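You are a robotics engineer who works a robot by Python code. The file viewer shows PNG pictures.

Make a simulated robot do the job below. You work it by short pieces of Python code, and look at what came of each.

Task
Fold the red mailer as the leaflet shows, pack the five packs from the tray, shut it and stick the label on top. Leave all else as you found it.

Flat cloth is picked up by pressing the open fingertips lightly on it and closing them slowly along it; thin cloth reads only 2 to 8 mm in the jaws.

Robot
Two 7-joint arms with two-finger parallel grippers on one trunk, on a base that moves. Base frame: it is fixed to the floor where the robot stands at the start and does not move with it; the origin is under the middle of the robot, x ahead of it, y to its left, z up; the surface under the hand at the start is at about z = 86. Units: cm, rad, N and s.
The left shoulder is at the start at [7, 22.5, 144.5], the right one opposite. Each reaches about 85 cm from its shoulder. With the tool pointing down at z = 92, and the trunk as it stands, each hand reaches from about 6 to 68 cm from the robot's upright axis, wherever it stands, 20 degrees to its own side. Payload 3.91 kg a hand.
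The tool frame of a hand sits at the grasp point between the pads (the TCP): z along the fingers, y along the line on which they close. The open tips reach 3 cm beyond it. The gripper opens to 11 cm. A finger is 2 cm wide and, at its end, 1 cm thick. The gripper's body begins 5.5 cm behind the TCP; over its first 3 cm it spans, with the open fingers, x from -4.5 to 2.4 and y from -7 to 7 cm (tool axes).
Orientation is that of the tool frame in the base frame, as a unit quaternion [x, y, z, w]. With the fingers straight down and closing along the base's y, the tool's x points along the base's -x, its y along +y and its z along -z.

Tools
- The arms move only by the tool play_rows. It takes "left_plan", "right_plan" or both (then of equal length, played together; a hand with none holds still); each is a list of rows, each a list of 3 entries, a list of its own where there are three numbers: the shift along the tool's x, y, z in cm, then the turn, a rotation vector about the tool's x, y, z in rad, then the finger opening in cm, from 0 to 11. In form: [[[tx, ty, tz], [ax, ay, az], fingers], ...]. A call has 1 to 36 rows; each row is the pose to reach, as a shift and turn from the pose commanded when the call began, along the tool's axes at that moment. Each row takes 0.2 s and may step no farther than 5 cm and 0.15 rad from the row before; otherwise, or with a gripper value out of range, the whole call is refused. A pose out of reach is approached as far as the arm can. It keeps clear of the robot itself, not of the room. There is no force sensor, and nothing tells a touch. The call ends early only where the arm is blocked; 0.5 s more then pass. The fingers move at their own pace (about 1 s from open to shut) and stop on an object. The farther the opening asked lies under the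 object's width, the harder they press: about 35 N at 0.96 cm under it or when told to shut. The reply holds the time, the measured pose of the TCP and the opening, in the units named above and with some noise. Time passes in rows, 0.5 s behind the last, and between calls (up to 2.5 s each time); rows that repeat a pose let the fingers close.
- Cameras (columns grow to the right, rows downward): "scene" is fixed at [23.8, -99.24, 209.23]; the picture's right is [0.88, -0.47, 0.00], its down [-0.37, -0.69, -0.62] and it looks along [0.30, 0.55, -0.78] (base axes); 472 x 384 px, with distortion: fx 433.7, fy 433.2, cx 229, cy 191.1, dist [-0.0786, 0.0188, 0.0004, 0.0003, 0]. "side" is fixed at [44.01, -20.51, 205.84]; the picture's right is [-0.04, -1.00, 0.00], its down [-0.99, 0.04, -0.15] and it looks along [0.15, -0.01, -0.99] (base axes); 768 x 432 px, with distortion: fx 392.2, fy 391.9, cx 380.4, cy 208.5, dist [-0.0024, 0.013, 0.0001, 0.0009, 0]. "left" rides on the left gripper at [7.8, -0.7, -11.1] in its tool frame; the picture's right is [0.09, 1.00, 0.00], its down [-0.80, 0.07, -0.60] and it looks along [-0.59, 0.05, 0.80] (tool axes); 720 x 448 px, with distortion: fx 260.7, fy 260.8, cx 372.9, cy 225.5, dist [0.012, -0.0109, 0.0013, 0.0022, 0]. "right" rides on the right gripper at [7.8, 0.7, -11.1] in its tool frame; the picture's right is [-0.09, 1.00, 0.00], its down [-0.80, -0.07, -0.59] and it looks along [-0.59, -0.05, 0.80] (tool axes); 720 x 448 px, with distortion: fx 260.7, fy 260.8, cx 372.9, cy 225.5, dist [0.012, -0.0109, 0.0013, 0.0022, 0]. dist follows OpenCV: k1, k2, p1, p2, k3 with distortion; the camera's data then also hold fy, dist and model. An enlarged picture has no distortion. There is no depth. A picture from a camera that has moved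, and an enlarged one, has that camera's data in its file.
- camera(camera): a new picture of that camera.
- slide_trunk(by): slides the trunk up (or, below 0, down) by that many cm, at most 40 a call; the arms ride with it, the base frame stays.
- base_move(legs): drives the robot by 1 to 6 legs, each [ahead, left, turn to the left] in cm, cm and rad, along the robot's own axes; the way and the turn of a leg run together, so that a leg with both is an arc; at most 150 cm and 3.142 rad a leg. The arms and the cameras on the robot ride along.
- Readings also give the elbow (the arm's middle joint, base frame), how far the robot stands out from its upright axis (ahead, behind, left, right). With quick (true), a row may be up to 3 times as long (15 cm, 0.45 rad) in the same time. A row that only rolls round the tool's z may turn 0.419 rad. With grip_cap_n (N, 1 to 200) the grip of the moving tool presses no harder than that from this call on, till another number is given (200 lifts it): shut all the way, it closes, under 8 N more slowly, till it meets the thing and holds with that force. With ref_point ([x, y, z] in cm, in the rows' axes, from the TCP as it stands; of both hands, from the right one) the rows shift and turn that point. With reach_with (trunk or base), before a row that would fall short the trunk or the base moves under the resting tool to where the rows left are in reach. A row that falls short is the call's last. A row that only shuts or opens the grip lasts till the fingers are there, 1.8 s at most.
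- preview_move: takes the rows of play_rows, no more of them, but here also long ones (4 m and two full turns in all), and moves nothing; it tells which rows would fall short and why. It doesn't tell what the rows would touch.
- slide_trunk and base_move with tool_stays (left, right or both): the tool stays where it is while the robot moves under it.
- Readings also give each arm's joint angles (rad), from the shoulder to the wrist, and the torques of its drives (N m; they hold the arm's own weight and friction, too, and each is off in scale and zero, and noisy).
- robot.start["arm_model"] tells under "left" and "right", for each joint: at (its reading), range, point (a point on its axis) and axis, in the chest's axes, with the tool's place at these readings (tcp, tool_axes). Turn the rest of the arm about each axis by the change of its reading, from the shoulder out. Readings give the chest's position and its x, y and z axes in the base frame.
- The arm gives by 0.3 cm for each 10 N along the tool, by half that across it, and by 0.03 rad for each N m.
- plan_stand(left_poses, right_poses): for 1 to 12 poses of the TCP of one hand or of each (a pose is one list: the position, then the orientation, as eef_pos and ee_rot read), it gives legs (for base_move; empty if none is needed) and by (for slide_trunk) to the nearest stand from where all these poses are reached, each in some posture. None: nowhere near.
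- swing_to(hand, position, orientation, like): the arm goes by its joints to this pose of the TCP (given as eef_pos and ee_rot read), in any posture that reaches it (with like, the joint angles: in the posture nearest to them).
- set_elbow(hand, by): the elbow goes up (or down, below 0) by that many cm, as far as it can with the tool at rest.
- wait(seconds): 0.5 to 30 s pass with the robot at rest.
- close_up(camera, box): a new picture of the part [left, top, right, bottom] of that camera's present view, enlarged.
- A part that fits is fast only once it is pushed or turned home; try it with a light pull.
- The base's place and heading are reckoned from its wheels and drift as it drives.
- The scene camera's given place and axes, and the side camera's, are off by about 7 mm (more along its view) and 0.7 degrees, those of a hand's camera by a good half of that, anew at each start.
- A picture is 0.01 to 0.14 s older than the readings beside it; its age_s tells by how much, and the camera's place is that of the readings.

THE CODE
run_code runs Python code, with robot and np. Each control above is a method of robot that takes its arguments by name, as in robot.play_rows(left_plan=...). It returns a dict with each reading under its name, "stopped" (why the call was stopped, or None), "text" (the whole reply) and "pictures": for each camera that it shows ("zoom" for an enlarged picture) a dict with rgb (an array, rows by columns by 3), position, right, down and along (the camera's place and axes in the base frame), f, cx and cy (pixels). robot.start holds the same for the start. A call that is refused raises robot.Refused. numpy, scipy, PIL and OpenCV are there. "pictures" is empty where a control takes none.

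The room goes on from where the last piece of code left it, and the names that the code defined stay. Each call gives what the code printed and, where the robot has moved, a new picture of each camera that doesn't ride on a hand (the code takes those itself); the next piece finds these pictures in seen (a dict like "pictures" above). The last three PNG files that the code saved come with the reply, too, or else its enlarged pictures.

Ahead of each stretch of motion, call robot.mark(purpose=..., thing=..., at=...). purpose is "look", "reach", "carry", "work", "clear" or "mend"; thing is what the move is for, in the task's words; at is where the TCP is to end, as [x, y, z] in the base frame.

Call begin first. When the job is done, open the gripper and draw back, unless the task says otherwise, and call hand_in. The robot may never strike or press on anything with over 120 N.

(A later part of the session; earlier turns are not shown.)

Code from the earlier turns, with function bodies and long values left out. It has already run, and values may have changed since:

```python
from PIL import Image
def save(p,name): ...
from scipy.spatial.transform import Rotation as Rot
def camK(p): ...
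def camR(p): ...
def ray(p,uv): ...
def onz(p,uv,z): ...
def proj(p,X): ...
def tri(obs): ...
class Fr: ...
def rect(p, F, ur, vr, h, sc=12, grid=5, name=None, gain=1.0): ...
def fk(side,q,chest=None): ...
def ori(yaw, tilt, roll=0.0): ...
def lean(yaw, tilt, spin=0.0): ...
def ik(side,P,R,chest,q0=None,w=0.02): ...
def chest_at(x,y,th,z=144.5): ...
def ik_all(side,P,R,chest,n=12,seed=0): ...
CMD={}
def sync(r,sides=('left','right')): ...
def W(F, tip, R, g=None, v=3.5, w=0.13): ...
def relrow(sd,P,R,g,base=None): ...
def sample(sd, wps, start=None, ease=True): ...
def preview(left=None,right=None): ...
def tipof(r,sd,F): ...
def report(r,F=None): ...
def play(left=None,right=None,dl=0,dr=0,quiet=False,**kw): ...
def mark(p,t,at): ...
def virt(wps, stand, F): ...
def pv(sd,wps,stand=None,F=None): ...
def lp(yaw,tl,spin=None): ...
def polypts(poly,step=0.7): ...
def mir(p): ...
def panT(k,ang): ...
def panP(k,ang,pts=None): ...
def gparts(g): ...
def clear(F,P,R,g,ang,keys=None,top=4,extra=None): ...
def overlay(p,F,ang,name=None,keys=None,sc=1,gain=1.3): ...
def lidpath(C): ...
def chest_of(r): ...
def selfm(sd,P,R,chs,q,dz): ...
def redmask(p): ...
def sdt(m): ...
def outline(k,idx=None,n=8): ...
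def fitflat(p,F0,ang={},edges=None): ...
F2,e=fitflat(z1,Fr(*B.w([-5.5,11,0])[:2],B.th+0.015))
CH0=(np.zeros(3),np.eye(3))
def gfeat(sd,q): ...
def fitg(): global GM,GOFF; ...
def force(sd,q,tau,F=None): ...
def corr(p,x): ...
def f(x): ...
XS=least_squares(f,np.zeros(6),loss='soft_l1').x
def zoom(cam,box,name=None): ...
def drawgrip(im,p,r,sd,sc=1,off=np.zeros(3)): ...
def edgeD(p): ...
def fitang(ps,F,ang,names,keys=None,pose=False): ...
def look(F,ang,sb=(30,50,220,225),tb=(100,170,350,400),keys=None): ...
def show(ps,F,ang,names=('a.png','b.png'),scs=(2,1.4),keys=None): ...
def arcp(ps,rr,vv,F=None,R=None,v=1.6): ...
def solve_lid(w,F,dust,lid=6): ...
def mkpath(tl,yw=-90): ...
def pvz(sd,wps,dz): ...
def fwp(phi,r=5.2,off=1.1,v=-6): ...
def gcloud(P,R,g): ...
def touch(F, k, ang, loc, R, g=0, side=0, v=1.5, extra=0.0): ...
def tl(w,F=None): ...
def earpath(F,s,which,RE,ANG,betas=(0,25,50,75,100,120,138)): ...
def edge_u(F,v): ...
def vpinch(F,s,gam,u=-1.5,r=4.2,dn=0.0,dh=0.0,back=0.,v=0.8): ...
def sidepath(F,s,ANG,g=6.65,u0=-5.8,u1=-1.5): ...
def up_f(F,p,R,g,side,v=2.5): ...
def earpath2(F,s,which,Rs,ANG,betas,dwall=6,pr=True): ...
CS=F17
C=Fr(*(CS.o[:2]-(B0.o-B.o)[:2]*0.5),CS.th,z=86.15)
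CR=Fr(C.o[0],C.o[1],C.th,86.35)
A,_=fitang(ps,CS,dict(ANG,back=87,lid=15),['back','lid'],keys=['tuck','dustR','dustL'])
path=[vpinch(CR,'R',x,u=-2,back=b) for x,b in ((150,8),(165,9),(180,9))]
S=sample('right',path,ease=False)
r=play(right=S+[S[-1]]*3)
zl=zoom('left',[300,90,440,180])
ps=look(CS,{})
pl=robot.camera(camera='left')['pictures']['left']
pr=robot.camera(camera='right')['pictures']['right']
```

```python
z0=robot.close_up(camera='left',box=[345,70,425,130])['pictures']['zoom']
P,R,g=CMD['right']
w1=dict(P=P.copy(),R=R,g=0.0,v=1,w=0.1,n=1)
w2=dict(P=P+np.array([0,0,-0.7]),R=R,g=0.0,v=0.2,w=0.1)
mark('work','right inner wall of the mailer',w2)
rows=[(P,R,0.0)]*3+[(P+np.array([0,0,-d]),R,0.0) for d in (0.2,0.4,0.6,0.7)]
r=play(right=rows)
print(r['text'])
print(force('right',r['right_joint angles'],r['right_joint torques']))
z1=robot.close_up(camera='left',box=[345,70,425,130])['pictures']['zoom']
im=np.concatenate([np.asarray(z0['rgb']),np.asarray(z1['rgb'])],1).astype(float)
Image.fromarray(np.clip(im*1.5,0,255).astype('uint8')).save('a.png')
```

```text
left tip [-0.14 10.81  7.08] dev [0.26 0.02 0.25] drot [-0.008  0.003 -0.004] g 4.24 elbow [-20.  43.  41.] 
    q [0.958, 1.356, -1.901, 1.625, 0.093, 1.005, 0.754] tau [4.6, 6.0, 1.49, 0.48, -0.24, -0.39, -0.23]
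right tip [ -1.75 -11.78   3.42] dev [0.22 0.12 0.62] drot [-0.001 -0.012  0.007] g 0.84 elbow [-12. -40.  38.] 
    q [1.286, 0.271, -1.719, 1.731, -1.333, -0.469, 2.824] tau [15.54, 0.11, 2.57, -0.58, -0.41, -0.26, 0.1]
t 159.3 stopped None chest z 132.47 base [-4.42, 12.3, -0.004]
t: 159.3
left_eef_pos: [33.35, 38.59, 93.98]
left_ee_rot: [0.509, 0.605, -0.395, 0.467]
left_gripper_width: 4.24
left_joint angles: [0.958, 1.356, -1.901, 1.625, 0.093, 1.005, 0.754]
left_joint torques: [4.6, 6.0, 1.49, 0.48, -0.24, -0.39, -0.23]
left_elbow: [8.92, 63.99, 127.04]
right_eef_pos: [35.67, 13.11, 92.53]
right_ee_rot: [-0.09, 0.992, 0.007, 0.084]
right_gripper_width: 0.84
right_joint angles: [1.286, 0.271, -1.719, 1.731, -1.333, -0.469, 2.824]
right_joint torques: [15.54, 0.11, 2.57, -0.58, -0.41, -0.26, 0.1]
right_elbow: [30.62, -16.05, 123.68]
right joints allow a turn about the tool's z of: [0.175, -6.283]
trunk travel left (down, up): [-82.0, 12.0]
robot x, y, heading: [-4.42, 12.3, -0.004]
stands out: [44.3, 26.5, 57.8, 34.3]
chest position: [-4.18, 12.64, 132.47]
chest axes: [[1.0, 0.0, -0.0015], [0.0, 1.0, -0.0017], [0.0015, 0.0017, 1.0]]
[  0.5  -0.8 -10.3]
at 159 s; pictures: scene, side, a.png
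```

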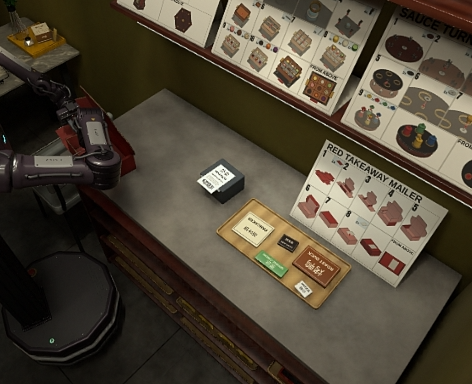

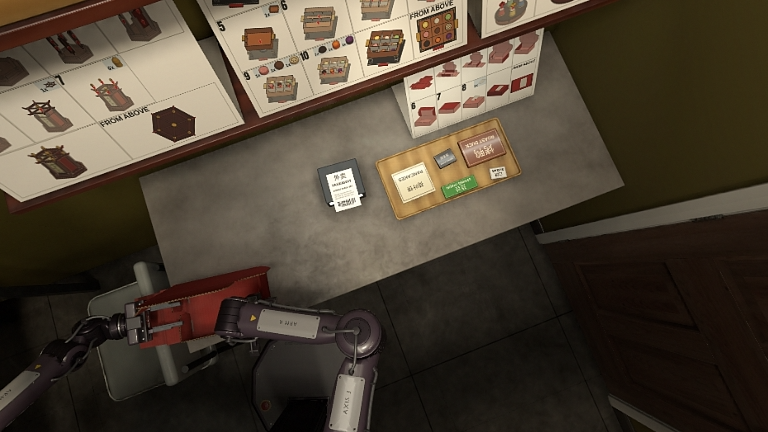

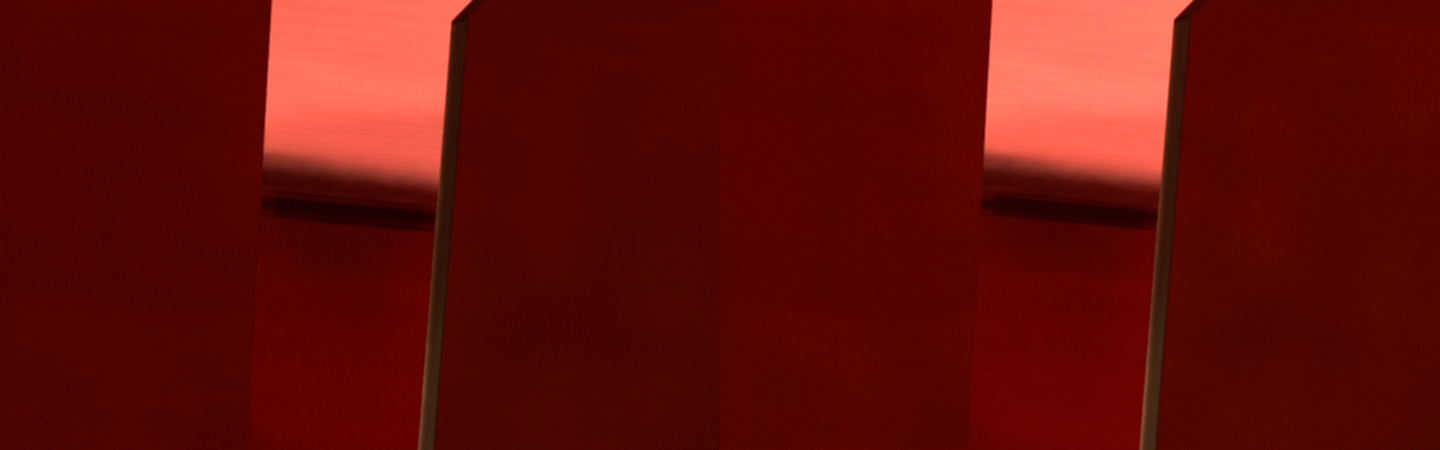

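```python
pr=robot.camera(camera='right')['pictures']['right']
print(C.l(pr['position']))
for u in (-5.4,-2.9,2.9,5.4): print(u,proj(pr,C.w(np.array([[u,-11.6,0.3],[u,-11.3,0.3],[u,11.6,0.3]]))).round(0).tolist())
z=robot.close_up(camera='right',box=[330,115,450,205])['pictures']['zoom']
im=np.asarray(z['rgb']).astype(float)
Image.fromarray(np.clip((im/255)**0.55*255*1.3,0,255).astype('uint8')).save('a.png')
z2=robot.close_up(camera='right',box=[600,150,720,240])['pictures']['zoom']
im=np.asarray(z2['rgb']).astype(float)
Image.fromarray(np.clip((im/255)**0.55*255*1.1,0,255).astype('uint8')).save('b.png')
```

```text
[-12.06705211 -11.12024847  16.12      ]
-5.4 [[370.0, 114.0], [375.0, 113.0], [764.0, 85.0]]
-2.9 [[373.0, 151.0], [378.0, 151.0], [733.0, 124.0]]
2.9 [[379.0, 213.0], [382.0, 213.0], [672.0, 193.0]]
5.4 [[381.0, 233.0], [384.0, 233.0], [651.0, 216.0]]
at 159 s; pictures: a.png, b.png
```

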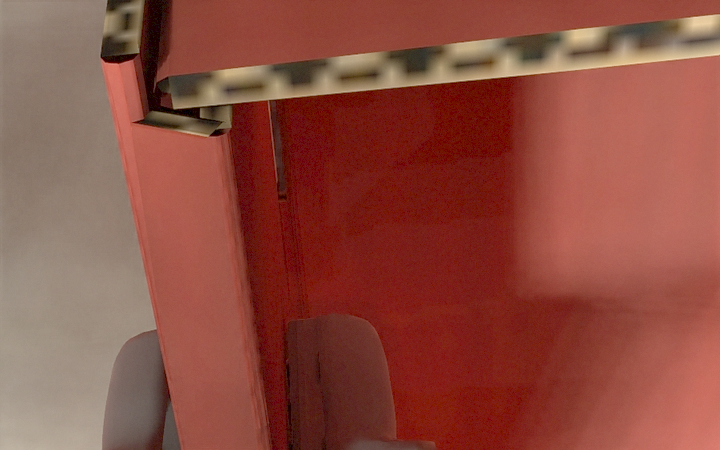

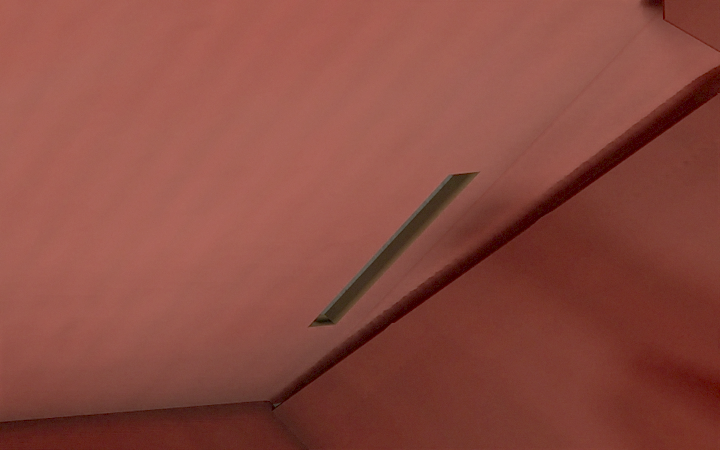

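```python
z=robot.close_up(camera='left',box=[320,85,450,166])['pictures']['zoom']
im=np.asarray(z['rgb']).astype(float)
Image.fromarray(np.clip((im/255)**0.55*255*1.2,0,255).astype('uint8')).resize((1440,900),Image.BICUBIC).save('a.png')
print(C.l(z['position']),z['f'],im.shape)
col=im[:,345:365].mean(1)
def onv(p,px,py,F,v):
    d=p['along']+p['right']*(px-p['cx'])/p['f']+p['down']*(py-p['cy'])/p['f']
    o=F.l(p['position']); d=d@F.R; return o+d*(v-o[1])/d[1]
for y in list(range(35,90,2))+list(range(375,400,2)):
    print(y,col[y].round(0),onv(z,355,y,C,-11.45).round(2))
```

```text
[-0.84296629 26.42291066  2.98      ] 1445.1 (450, 720, 3)
35 [164.  63.  51.] [  1.   -11.45  -0.69]
37 [153.  58.  47.] [  1.01 -11.45  -0.65]
39 [141.  52.  42.] [  1.01 -11.45  -0.6 ]
41 [128.  47.  38.] [  1.02 -11.45  -0.56]
43 [115.  42.  34.] [  1.02 -11.45  -0.52]
45 [102.  36.  28.] [  1.03 -11.45  -0.48]
47 [89. 29. 23.] [  1.03 -11.45  -0.44]
49 [77. 23. 17.] [  1.04 -11.45  -0.4 ]
51 [67. 15. 11.] [  1.04 -11.45  -0.35]
53 [60. 11.  7.] [  1.04 -11.45  -0.31]
55 [55.  7.  5.] [  1.05 -11.45  -0.27]
57 [54.  6.  4.] [  1.05 -11.45  -0.23]
59 [53.  5.  3.] [  1.06 -11.45  -0.19]
61 [49.  4.  3.] [  1.06 -11.45  -0.14]
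63 [41.  3.  2.] [  1.07 -11.45  -0.1 ]
65 [35.  2.  1.] [  1.07 -11.45  -0.06]
67 [32.  1.  1.] [  1.07 -11.45  -0.02]
69 [28.  1.  0.] [  1.08 -11.45   0.03]
71 [27.  1.  0.] [  1.08 -11.45   0.07]
73 [27.  1.  0.] [  1.09 -11.45   0.11]
75 [27.  1.  0.] [  1.09 -11.45   0.15]
77 [27.  1.  0.] [  1.1  -11.45   0.19]
79 [28.  1.  0.] [  1.1  -11.45   0.24]
81 [34.  1.  0.] [  1.11 -11.45   0.28]
83 [48.  2.  1.] [  1.11 -11.45   0.32]
85 [54.  2.  1.] [  1.11 -11.45   0.36]
87 [55.  2.  1.] [  1.12 -11.45   0.41]
89 [55.  2.  1.] [  1.12 -11.45   0.45]
375 [62.  3.  1.] [  1.81 -11.45   6.99]
377 [62.  3.  1.] [  1.81 -11.45   7.04]
379 [61.  3.  1.] [  1.82 -11.45   7.09]
381 [60.  3.  1.] [  1.82 -11.45   7.14]
383 [60.  3.  1.] [  1.83 -11.45   7.19]
385 [59.  3.  1.] [  1.83 -11.45   7.23]
387 [58.  3.  1.] [  1.84 -11.45   7.28]
389 [57.  3.  1.] [  1.84 -11.45   7.33]
391 [57.  4.  1.] [  1.85 -11.45   7.38]
393 [57. 15.  4.] [  1.85 -11.45   7.43]
395 [83. 60. 34.] [  1.86 -11.45   7.48]
397 [90. 74. 42.] [  1.86 -11.45   7.53]
399 [89. 73. 40.] [  1.87 -11.45   7.58]
at 159 s; pictures: a.png
```

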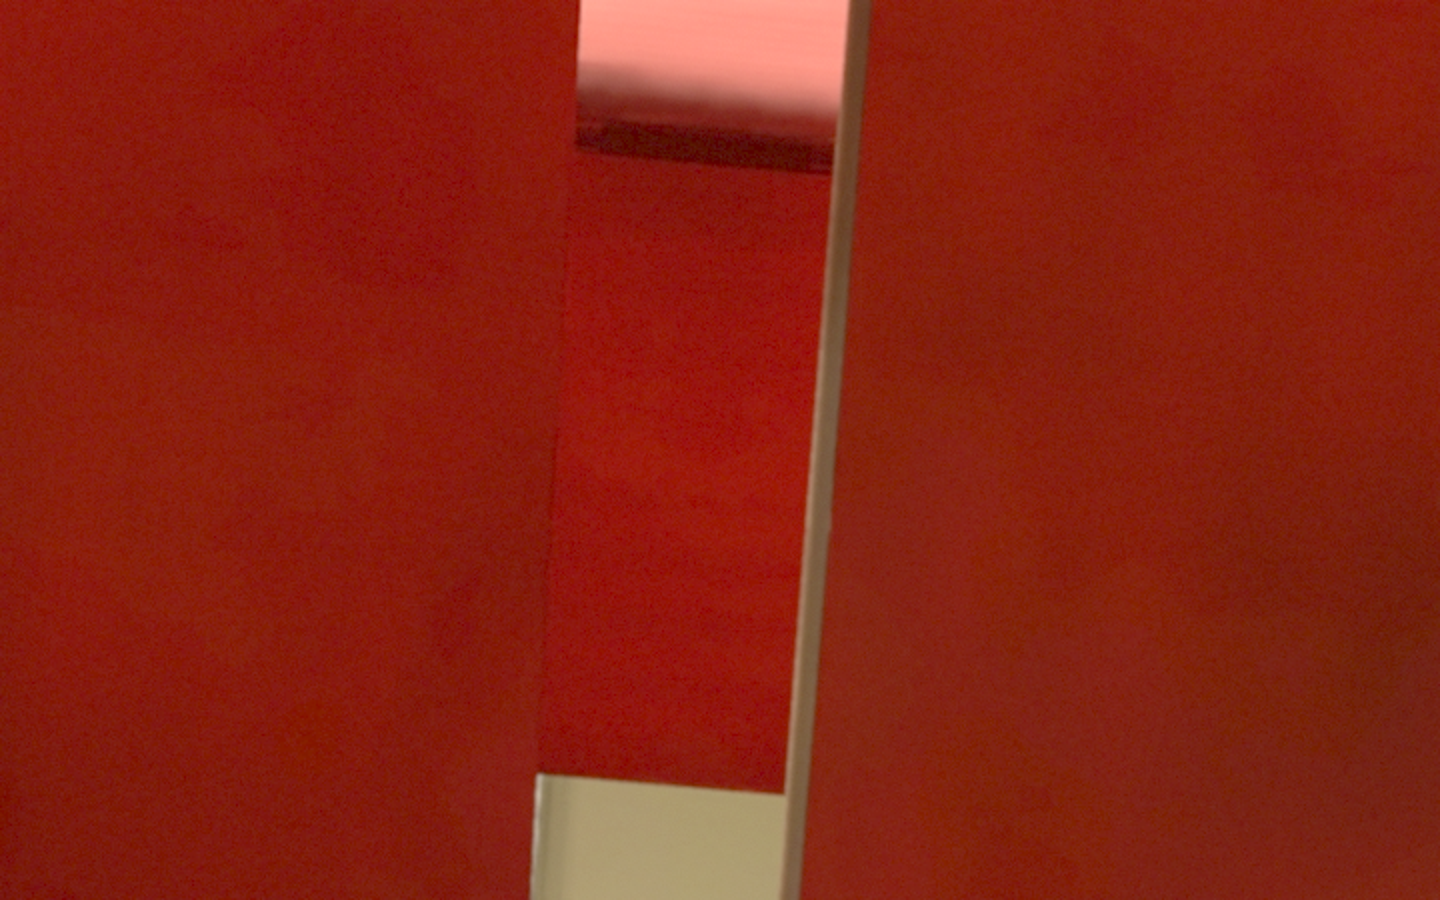

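```python
def avgz(cam,box,n=6):
    zs=[robot.close_up(camera=cam,box=box)['pictures']['zoom'] for i in range(n)]
    z=dict(zs[0]); z['rgb']=np.mean([np.asarray(q['rgb']).astype(float) for q in zs],0); return z
def enh(z,name,gam=0.55,gain=1.3,sc=2):
    im=np.asarray(z['rgb']).astype(float); im=np.clip((im/255)**gam*255*gain,0,255).astype('uint8')
    Image.fromarray(im).resize((int(im.shape[1]*sc),int(im.shape[0]*sc)),Image.BICUBIC).save(name)
za=avgz('right',[340,120,420,170])
enh(za,'a.png',0.6,2.2)
```

```text
at 159 s; pictures: a.png
```

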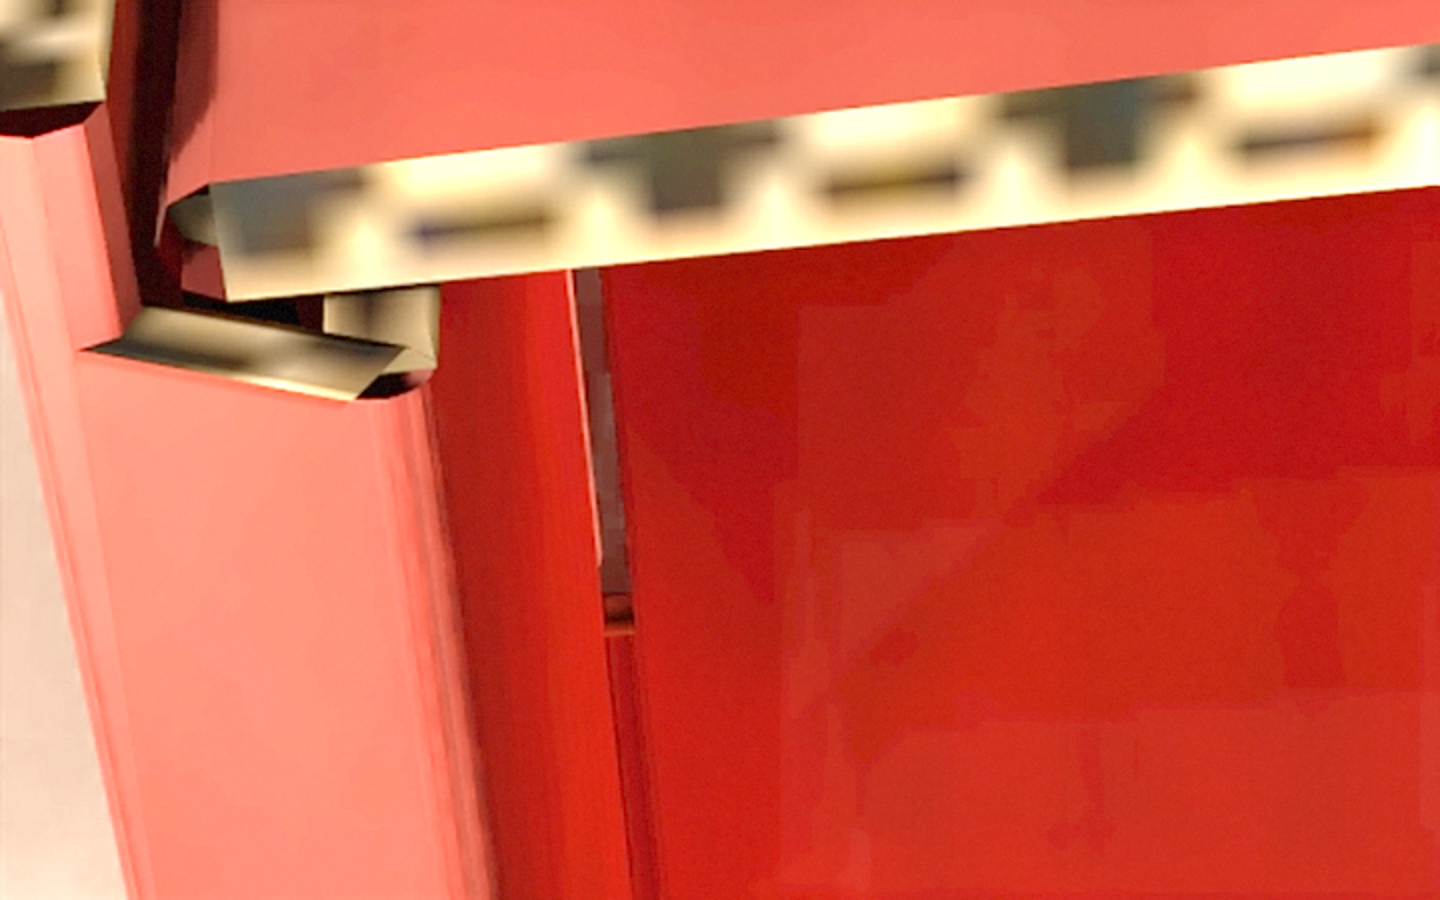

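```python
def RBk(b): return Rot.from_euler('y',-b,degrees=True).as_matrix()@lean(0,0,0)
print(C.l(CMD['right'][0]+3*CMD['right'][1][:,2]))
wps=[W(C,(-0.6,-11.87,2.4),RBk(20),0.7,v=0.6,w=0.05),W(C,(0.8,-11.87,1.7),RBk(30),0.7,v=0.6,w=0.05),W(C,(0.8,-11.87,0.8),RBk(30),0.7,v=0.25)]
print(pv('right',wps))
ang=dict(A); ang.update(brR=60,inR=120,bearR=90,back=87)
for w in wps: print(clear(C,w['P'],w['R'],0.9,ang,top=8))
```

```text
[ -2.  -11.9   2.8]
every row is in reach
[(0.1, 'brR', 'fin-'), (0.1, 'outR', 'fin-'), (0.1, 'outR', 'tip-'), (0.3, 'brR', 'car+'), (0.3, 'brR', 'car-'), (0.3, 'brR', 'fin+'), (0.3, 'fearR', 'fin-'), (0.3, 'fearR', 'tip-')]
[(0.1, 'brR', 'body'), (0.1, 'brR', 'car-'), (0.1, 'brR', 'fin-'), (0.1, 'inR', 'body'), (0.1, 'outR', 'car-'), (0.1, 'outR', 'fin-'), (0.1, 'outR', 'tip-'), (0.3, 'bearR', 'fin-')]
[(-0.5, 'brR', 'body'), (-0.5, 'inR', 'body'), (-0.4, 'outR', 'body'), (0.1, 'brR', 'car-'), (0.1, 'outR', 'car-'), (0.1, 'outR', 'fin-'), (0.1, 'outR', 'tip-'), (0.2, 'fearR', 'body')]
at 159 s; pictures: scene, side
```

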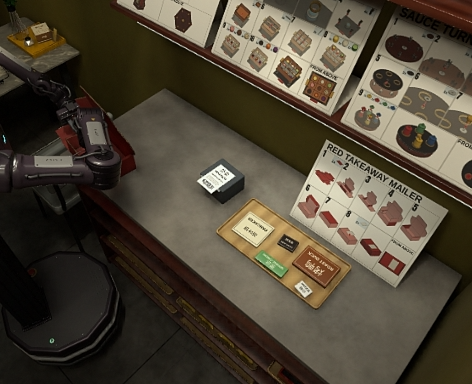

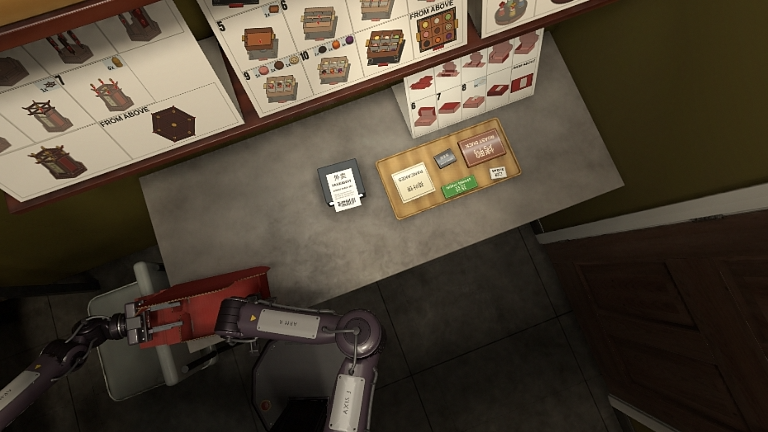

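```python
P,R,g=CMD['right']
w0=dict(P=P+np.array([0,0,0.2]),R=R,g=0.72,v=1,w=0.1)
mark('work','right inner wall of the mailer',wps[-1])
rows=[(w0['P'],R,0.72)]*2+sample('right',wps,start=(w0['P'],R,0.72))
print(len(rows))
r=play(right=rows)
print(r['text'][-300:])
print(force('right',r['right_joint angles'],r['right_joint torques']))
z1=robot.close_up(camera='left',box=[320,85,450,166])['pictures']['zoom']; enh(z1,'a.png',0.55,1.2,1)
pr=robot.camera(camera='right')['pictures']['right']; enh(pr,'r.png',0.8,1.3,2)
```

```text
14
left tip [-0.27 10.72  7.18] dev [ 0.12 -0.07  0.35] drot [-0.009  0.005 -0.003] g 4.24 elbow [-20.  43.  41.] 
    q [0.955, 1.354, -1.901, 1.623, 0.093, 1.009, 0.757] tau [4.33, 5.69, 2.04, 0.0, 0.0, -0.63, -0.27]
right tip [  0.77 -11.65   1.54] dev [-0.04  0.18  0.73] drot [ 0.009 -0.008  0.013] g 0.97 elbow [-14. -42.  35.] 
    q [1.161, 0.356, -1.792, 1.826, -1.025, -0.949, 2.646] tau [12.34, 0.49, 1.99, -0.4, -0.08, 0.09, 0.09]
t 162.2 stopped None chest z 132.57 base [-4.42, 12.3, -0.004]
 joints allow a turn about the tool's z of: [3.491, -6.283]
trunk travel left (down, up): [-82.0, 12.0]
robot x, y, heading: [-4.42, 12.3, -0.004]
stands out: [44.2, 26.5, 57.7, 37.3]
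chest position: [-4.37, 12.63, 132.57]
chest axes: [[1.0, 0.0, -0.0011], [0.0, 1.0, -0.0009], [0.0011, 0.0009, 1.0]]
[  2.7   0.8 -15.3]
at 162 s; pictures: scene, side, a.png, r.png
```

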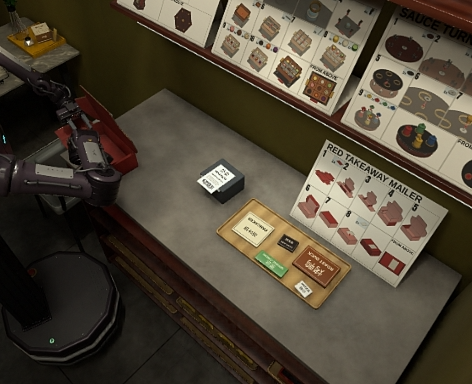

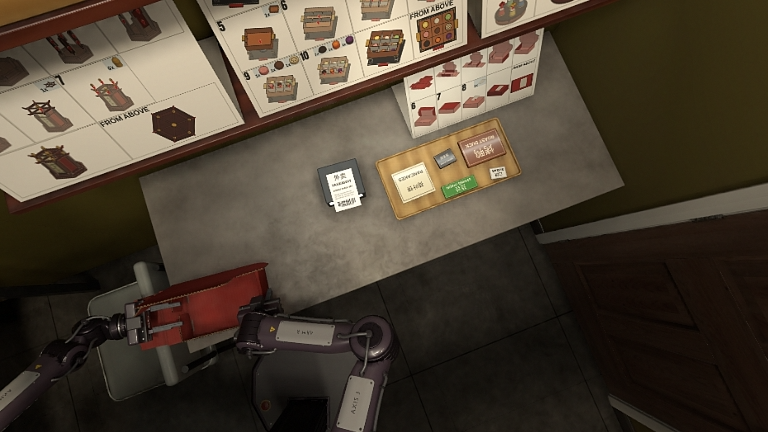

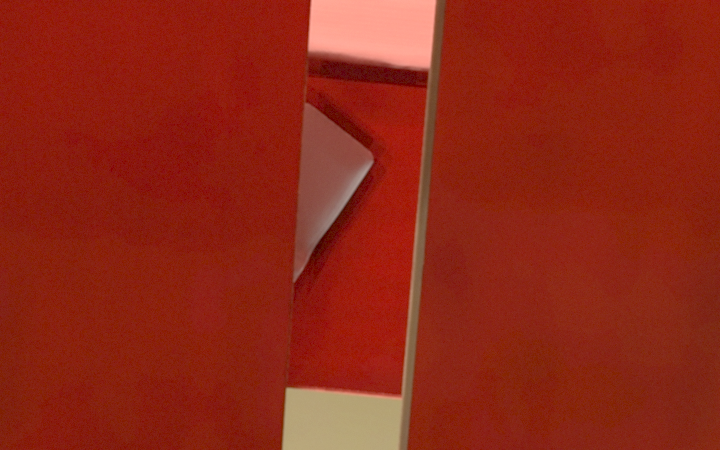

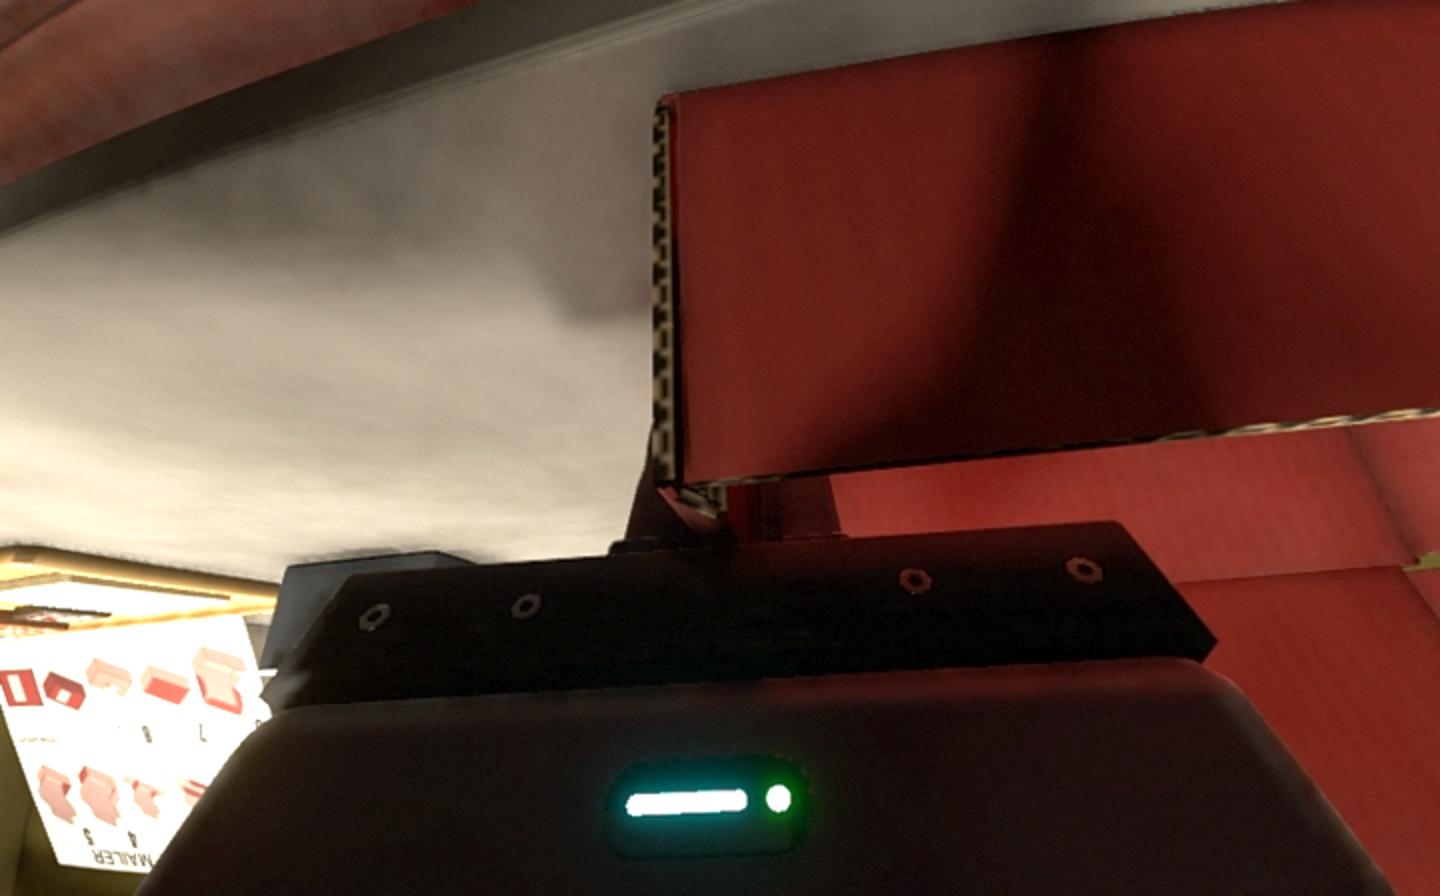

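```python
print(r['text'])
za=avgz('right',[300,215,420,290]); enh(za,'a.png',0.5,1.8)
pr=robot.camera(camera='right')['pictures']['right']
print(C.l(pr['position']))
for X in [(-7.5,-12.2,7.5),(-7.5,-11.6,7.5),(-7.5,-11.68,7.8),(-7.85,-12.2,0.1),(-7.85,0,7.25),(-5.5,-11.68,7.96),(-5.5,-11.68,7.65)]: print(X,((proj(pr,C.w(np.array([X])))-[300,215])*12).round(0))
```

```text
t: 162.2
left_eef_pos: [33.23, 38.48, 94.08]
left_ee_rot: [0.508, 0.606, -0.396, 0.467]
left_gripper_width: 4.24
left_joint angles: [0.955, 1.354, -1.901, 1.623, 0.093, 1.009, 0.757]
left_joint torques: [4.33, 5.69, 2.04, 0.0, 0.0, -0.63, -0.27]
left_elbow: [8.92, 63.99, 127.04]
right_eef_pos: [37.14, 13.46, 90.28]
right_ee_rot: [-0.089, 0.961, 0.029, 0.261]
right_gripper_width: 0.97
right_joint angles: [1.161, 0.356, -1.792, 1.826, -1.025, -0.949, 2.646]
right_joint torques: [12.34, 0.49, 1.99, -0.4, -0.08, 0.09, 0.09]
right_elbow: [28.88, -18.77, 120.96]
right joints allow a turn about the tool's z of: [3.491, -6.283]
trunk travel left (down, up): [-82.0, 12.0]
robot x, y, heading: [-4.42, 12.3, -0.004]
stands out: [44.2, 26.5, 57.7, 37.3]
chest position: [-4.37, 12.63, 132.57]
chest axes: [[1.0, 0.0, -0.0011], [0.0, 1.0, -0.0009], [0.0011, 0.0009, 1.0]]
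[-13.1368225  -11.42958859   9.93      ]
(-7.5, -12.2, 7.5) [[599. 150.]]
(-7.5, -11.6, 7.5) [[902. 127.]]
(-7.5, -11.68, 7.8) [[870. 273.]]
(-7.85, -12.2, 0.1) [[  536. -2323.]]
(-7.85, 0, 7.25) [[6462. -442.]]
(-5.5, -11.68, 7.96) [[925. 615.]]
(-5.5, -11.68, 7.65) [[917. 495.]]
at 162 s; pictures: a.png
```

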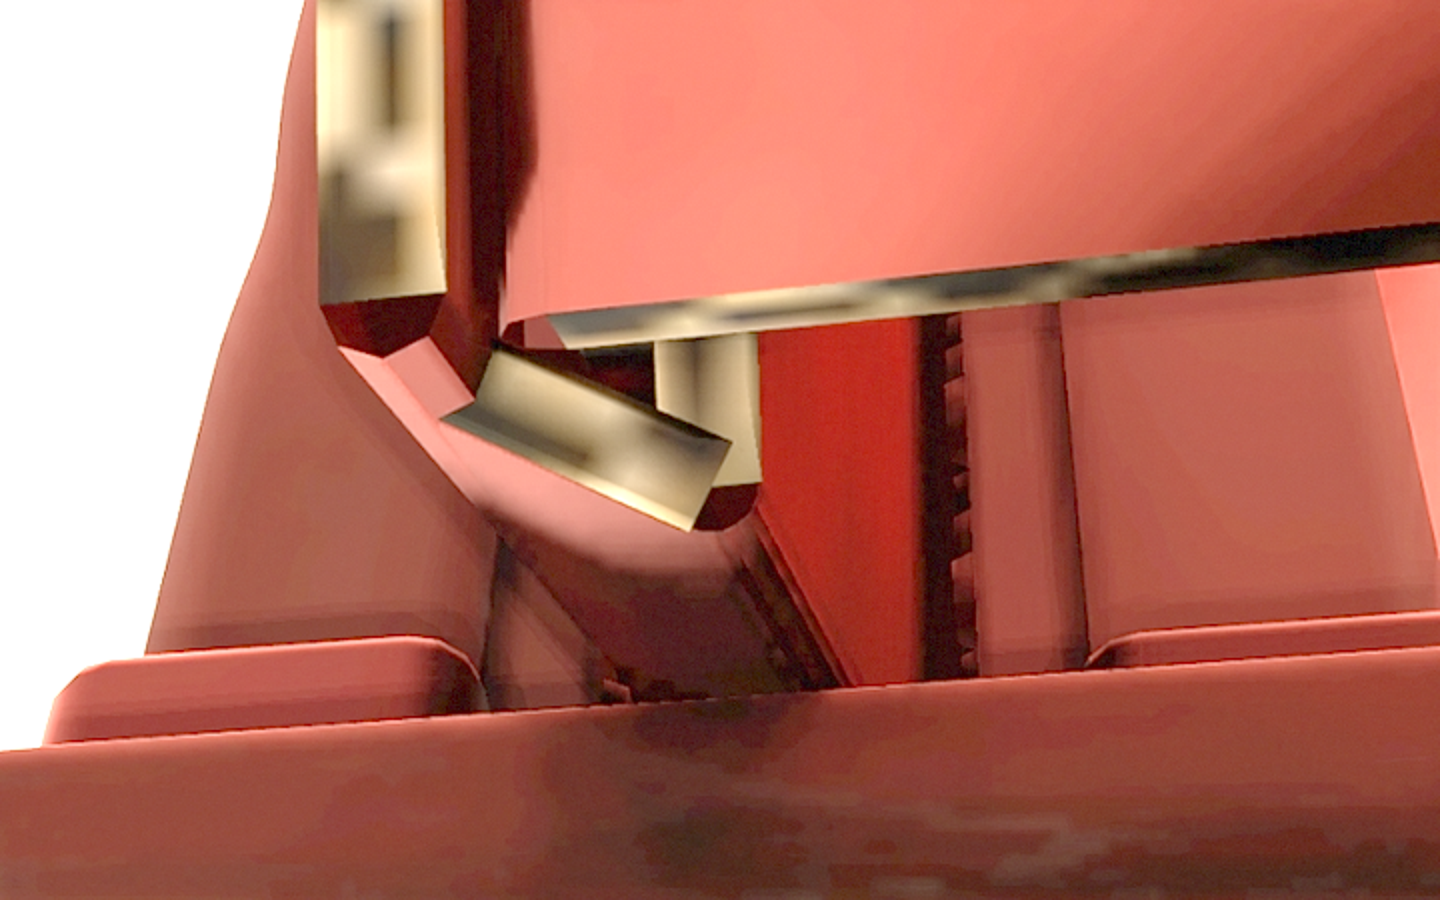

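```python
Pm=np.array(r['right_eef_pos']); Rm=Rot.from_quat(r['right_ee_rot']).as_matrix()
for t in [(1,-0.485,-3),(1,0.485,-3),(2.4,0,-5.5)]: print(t,((proj(pr,(Pm+Rm@np.array(t))[None])-[300,215])*12).round(0))
# front wall's foot line and top line in the right camera, on the table plane
im=np.asarray(pr['rgb']).astype(float); red=(im[...,0]-im[...,1])/(im.sum(2)+10)
pts=[]
for x in range(350,620,15):
    c=red[:120,x]; y=np.argmax(c>0.2); 
    if y>1: pts.append((x,y-0.5))
X=np.array([C.l(onz(pr,x,y,86.2)) if True else 0 for x,y in pts]) if onz.__code__.co_argcount==4 else np.array([C.l(onz(pr,(x,y),86.2)) for x,y in pts])
print(X.round(2)); print(np.degrees(np.arctan(-np.polyfit(X[:,1],X[:,0],1)[0])))
ps=look(CS,{}); ang=dict(A); ang.update(brR=60,inR=120,bearR=90,back=87)
ang2,F2=fitang(ps,CS,ang,['lid'],['front','lid','tuck','dustR','outR','outL','inL'],True); show(ps,F2,ang2)
```

```text
(1, -0.485, -3) [[768. 297.]]
(1, 0.485, -3) [[1052.  278.]]
(2.4, 0, -5.5) [[873. 489.]]
[[ -7.09 -12.13   0.05]
 [ -7.1  -11.58   0.05]
 [ -7.12 -11.03   0.05]
 [ -7.17 -10.49   0.05]
 [ -7.19  -9.96   0.05]
 [ -7.23  -9.43   0.05]
 [ -7.25  -8.91   0.05]
 [ -7.27  -8.39   0.05]
 [ -7.32  -7.88   0.05]
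 [ -7.33  -7.37   0.05]
 [ -7.35  -6.86   0.05]
 [ -7.4   -6.37   0.05]
 [ -7.42  -5.87   0.05]
 [ -7.44  -5.37   0.05]
 [ -7.46  -4.88   0.05]
 [ -7.49  -4.39   0.05]
 [ -7.54  -3.92   0.05]
 [ -7.57  -3.44   0.05]]
3.1704228528789473
Traceback (most recent call last):
  File "code88", line 12, in <module>
    ang2,F2=fitang(ps,CS,ang,['lid'],['front','lid','tuck','dustR','outR','outL','inL'],True); show(ps,F2,ang2)
            ~~~~~~^^^^^^^^^^^^^^^^^^^^^^^^^^^^^^^^^^^^^^^^^^^^^^^^^^^^^^^^^^^^^^^^^^^^^^^^^^^
  File "code35", line 31, in fitang
    Ds=[sdt(redmask(p)) for p in ps]; keys=keys or FREE_E; OL={k:outline(k,FREE_E[k],6) for k in keys}
                                                                           ~~~~~~^^^
KeyError: 'lid'
at 162 s; pictures: 366_zoom.png, 367_zoom.png
```

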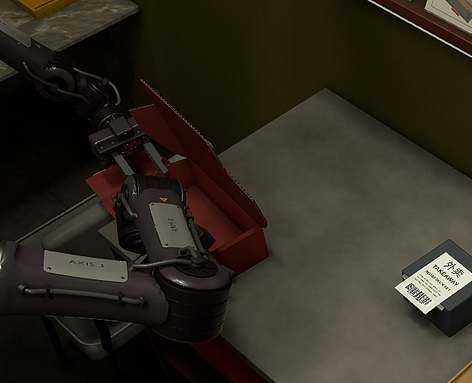

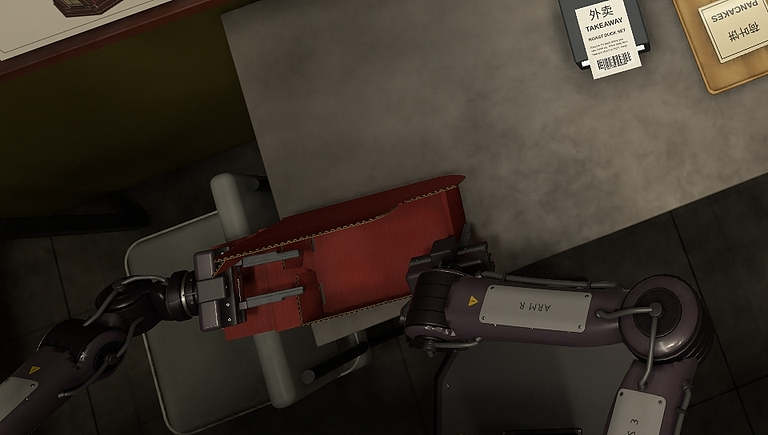

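```python
def Rz(d): return Rot.from_euler('z',d,degrees=True).as_matrix()
w=W(C,(0.8,-11.75,-0.1),Rz(3)@RBk(31),0.72,v=0.25,w=0.05)
mark('work','right inner wall of the mailer',w)
r=play(right=[w])
print(r['text'][-120:])
print(force('right',r['right_joint angles'],r['right_joint torques']))
z1=robot.close_up(camera='left',box=[320,85,450,166])['pictures']['zoom']; enh(z1,'a.png',0.55,1.2,1)
za=avgz('right',[300,215,420,290],3); enh(za,'b.png',0.5,1.8,1.5)
```

```text
left tip [-0.29 10.76  7.18] dev [ 0.1  -0.04  0.35] drot [-0.009  0.005 -0.003] g 4.22 elbow [-20.  43.  41.] 
    q [0.955, 1.351, -1.899, 1.62, 0.094, 1.007, 0.759] tau [4.52, 6.01, 1.91, 0.28, -0.21, -0.47, -0.27]
right tip [  0.84 -11.64   1.15] dev [0.1  0.11 1.29] drot [ 0.     0.022 -0.004] g 0.96 elbow [-15. -42.  34.] 
    q [1.166, 0.358, -1.806, 1.813, -0.993, -0.929, 2.59] tau [6.36, 1.71, -1.43, -2.09, -0.95, 0.58, -0.24]
t 163.6 stopped None chest z 132.62 base [-4.42, 12.3, -0.004]
.5]
chest position: [-4.39, 12.55, 132.62]
chest axes: [[1.0, 0.0, 0.0004], [0.0, 1.0, -0.0012], [-0.0004, 0.0012, 1.0]]
[  2.6  -0.6 -25.8]
at 164 s; pictures: scene, side, a.png, b.png
```

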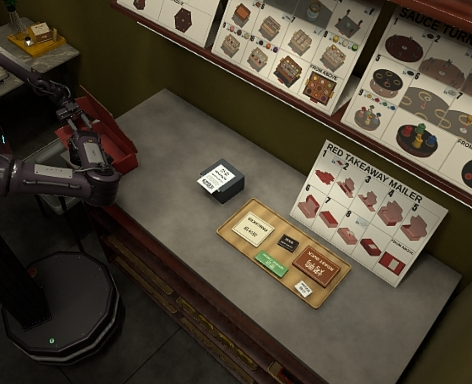

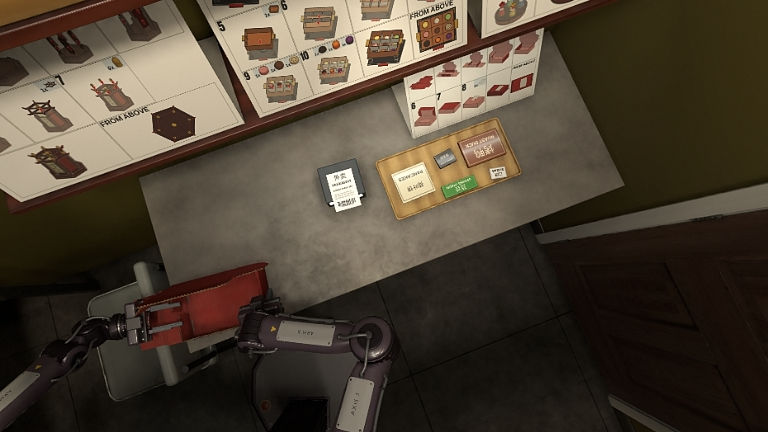

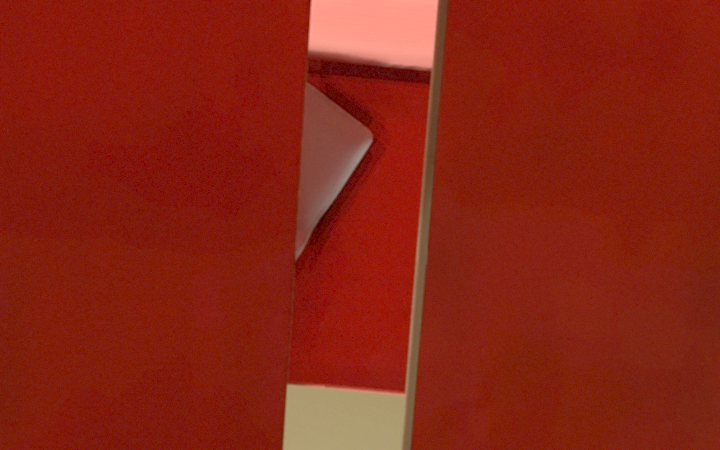

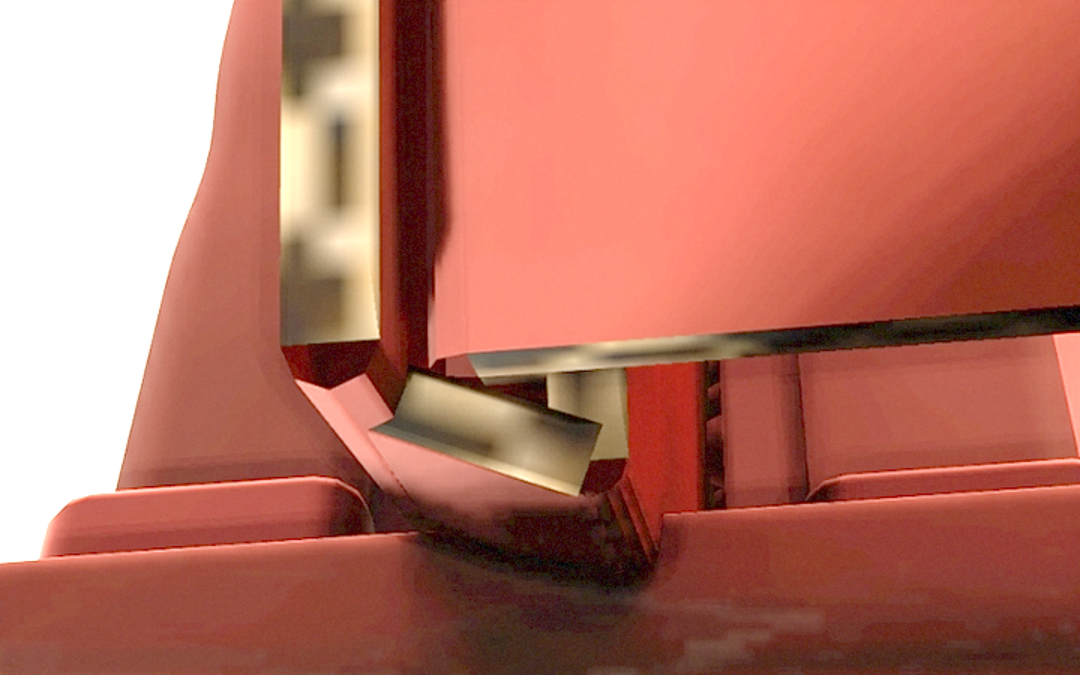

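```python
P,R,g=CMD['right']
r=play(right=[(P,R,0.0)]*2)
print(r['text'][-120:])
print(force('right',r['right_joint angles'],r['right_joint torques']))
z1=robot.close_up(camera='left',box=[320,85,450,166])['pictures']['zoom']; enh(z1,'a.png',0.55,1.2,1)
za=avgz('right',[300,215,420,290],3); enh(za,'b.png',0.5,1.8,1.5)
T,Am,pts,axs=fk('right',r['right_joint angles'],CH0); tip=T+2.5*Am[:,2]
print(np.array([np.cross(axs[j],(tip-pts[j])/100) for j in range(7)]).round(2))
```

```text
left tip [-0.3  10.76  7.18] dev [ 0.09 -0.03  0.35] drot [-0.009  0.005 -0.003] g 4.22 elbow [-20.  43.  41.] 
    q [0.955, 1.351, -1.899, 1.62, 0.093, 1.009, 0.759] tau [4.88, 6.22, 1.79, 0.47, -0.14, -0.46, -0.31]
right tip [  0.85 -11.65   1.14] dev [0.1  0.1  1.27] drot [ 0.001  0.022 -0.002] g 0.9 elbow [-15. -42.  35.] 
    q [1.168, 0.361, -1.808, 1.815, -0.988, -0.929, 2.588] tau [6.87, 1.4, -1.98, -2.07, -0.27, 0.18, -0.36]
t 164.6 stopped None chest z 132.61 base [-4.42, 12.3, -0.004]
.5]
chest position: [-4.38, 12.57, 132.61]
chest axes: [[1.0, 0.0, 0.0003], [0.0, 1.0, -0.0013], [-0.0003, 0.0013, 1.0]]
[  5.6   1.2 -27.7]
[[ 0.45 -0.    0.36]
 [ 0.22 -0.51 -0.09]
 [ 0.24  0.25  0.33]
 [-0.35  0.23  0.13]
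 [ 0.05  0.19  0.05]
 [-0.18  0.08 -0.09]
 [ 0.   -0.   -0.  ]]
at 165 s; pictures: scene, side, a.png, b.png
```

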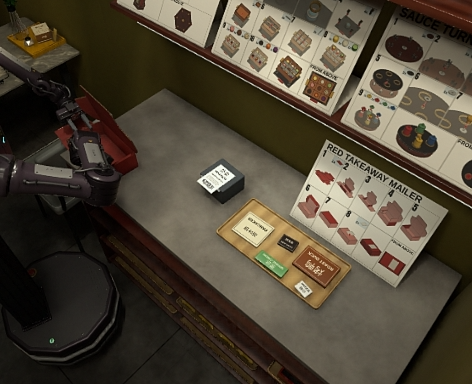

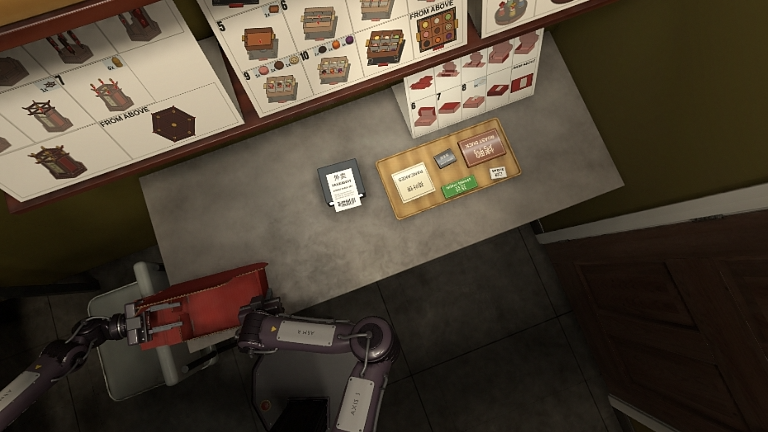

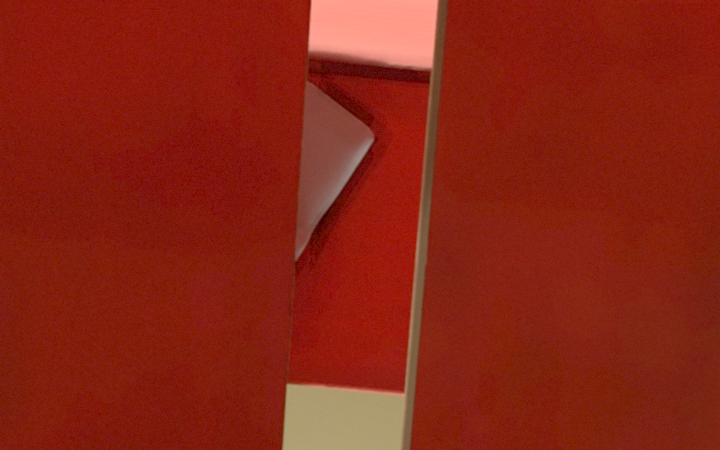

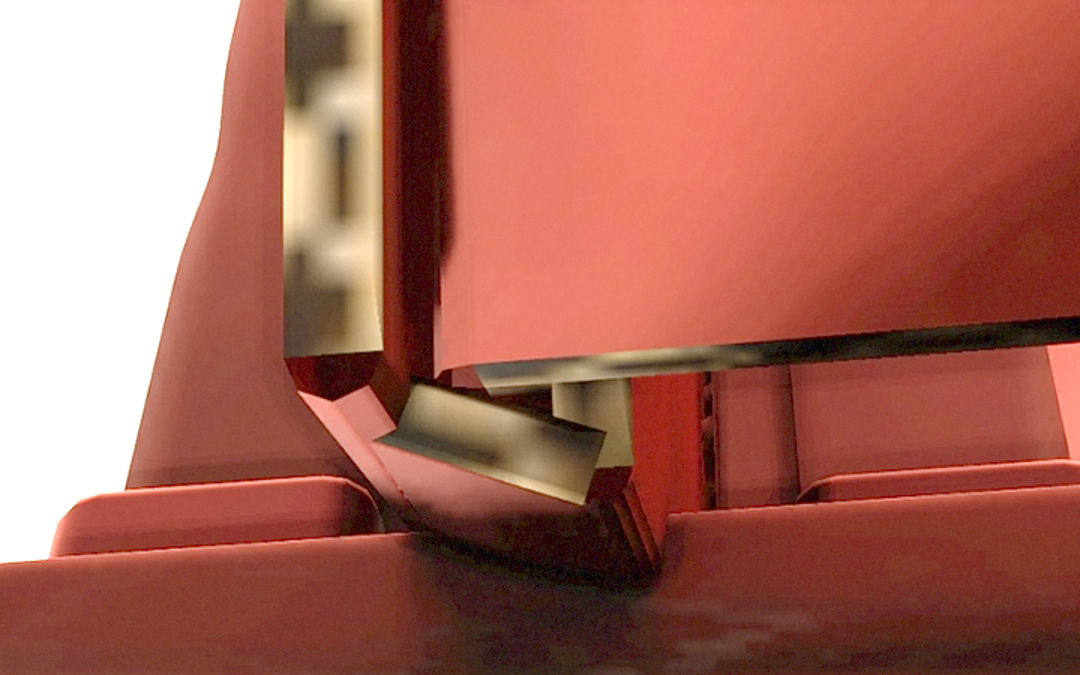

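```python
p0=robot.camera(camera='scene')['pictures']['scene']; p0=corr(p0,XS)
uv=proj(p0,CS.w(np.array([[7,-12,4]])))[0]; print(uv)
za=avgz('scene',[int(uv[0])-35,int(uv[1])-32,int(uv[0])+35,int(uv[1])+25],4); enh(za,'a.png',0.6,1.6,2.5)
p0=robot.camera(camera='side')['pictures']['side']
uv=proj(p0,CS.w(np.array([[5,-12,4]])))[0]; print(uv)
zb=avgz('side',[int(uv[0])-56,int(uv[1])-32,int(uv[0])+56,int(uv[1])+31],4); enh(zb,'b.png',0.6,1.6,2)
pr=robot.camera(camera='right')['pictures']['right']; enh(pr,'r.png',0.7,1.3,2)
```

```text
[132.08340664 161.9330955 ]
[261.45286968 277.62423349]
at 165 s; pictures: a.png, b.png, r.png
```

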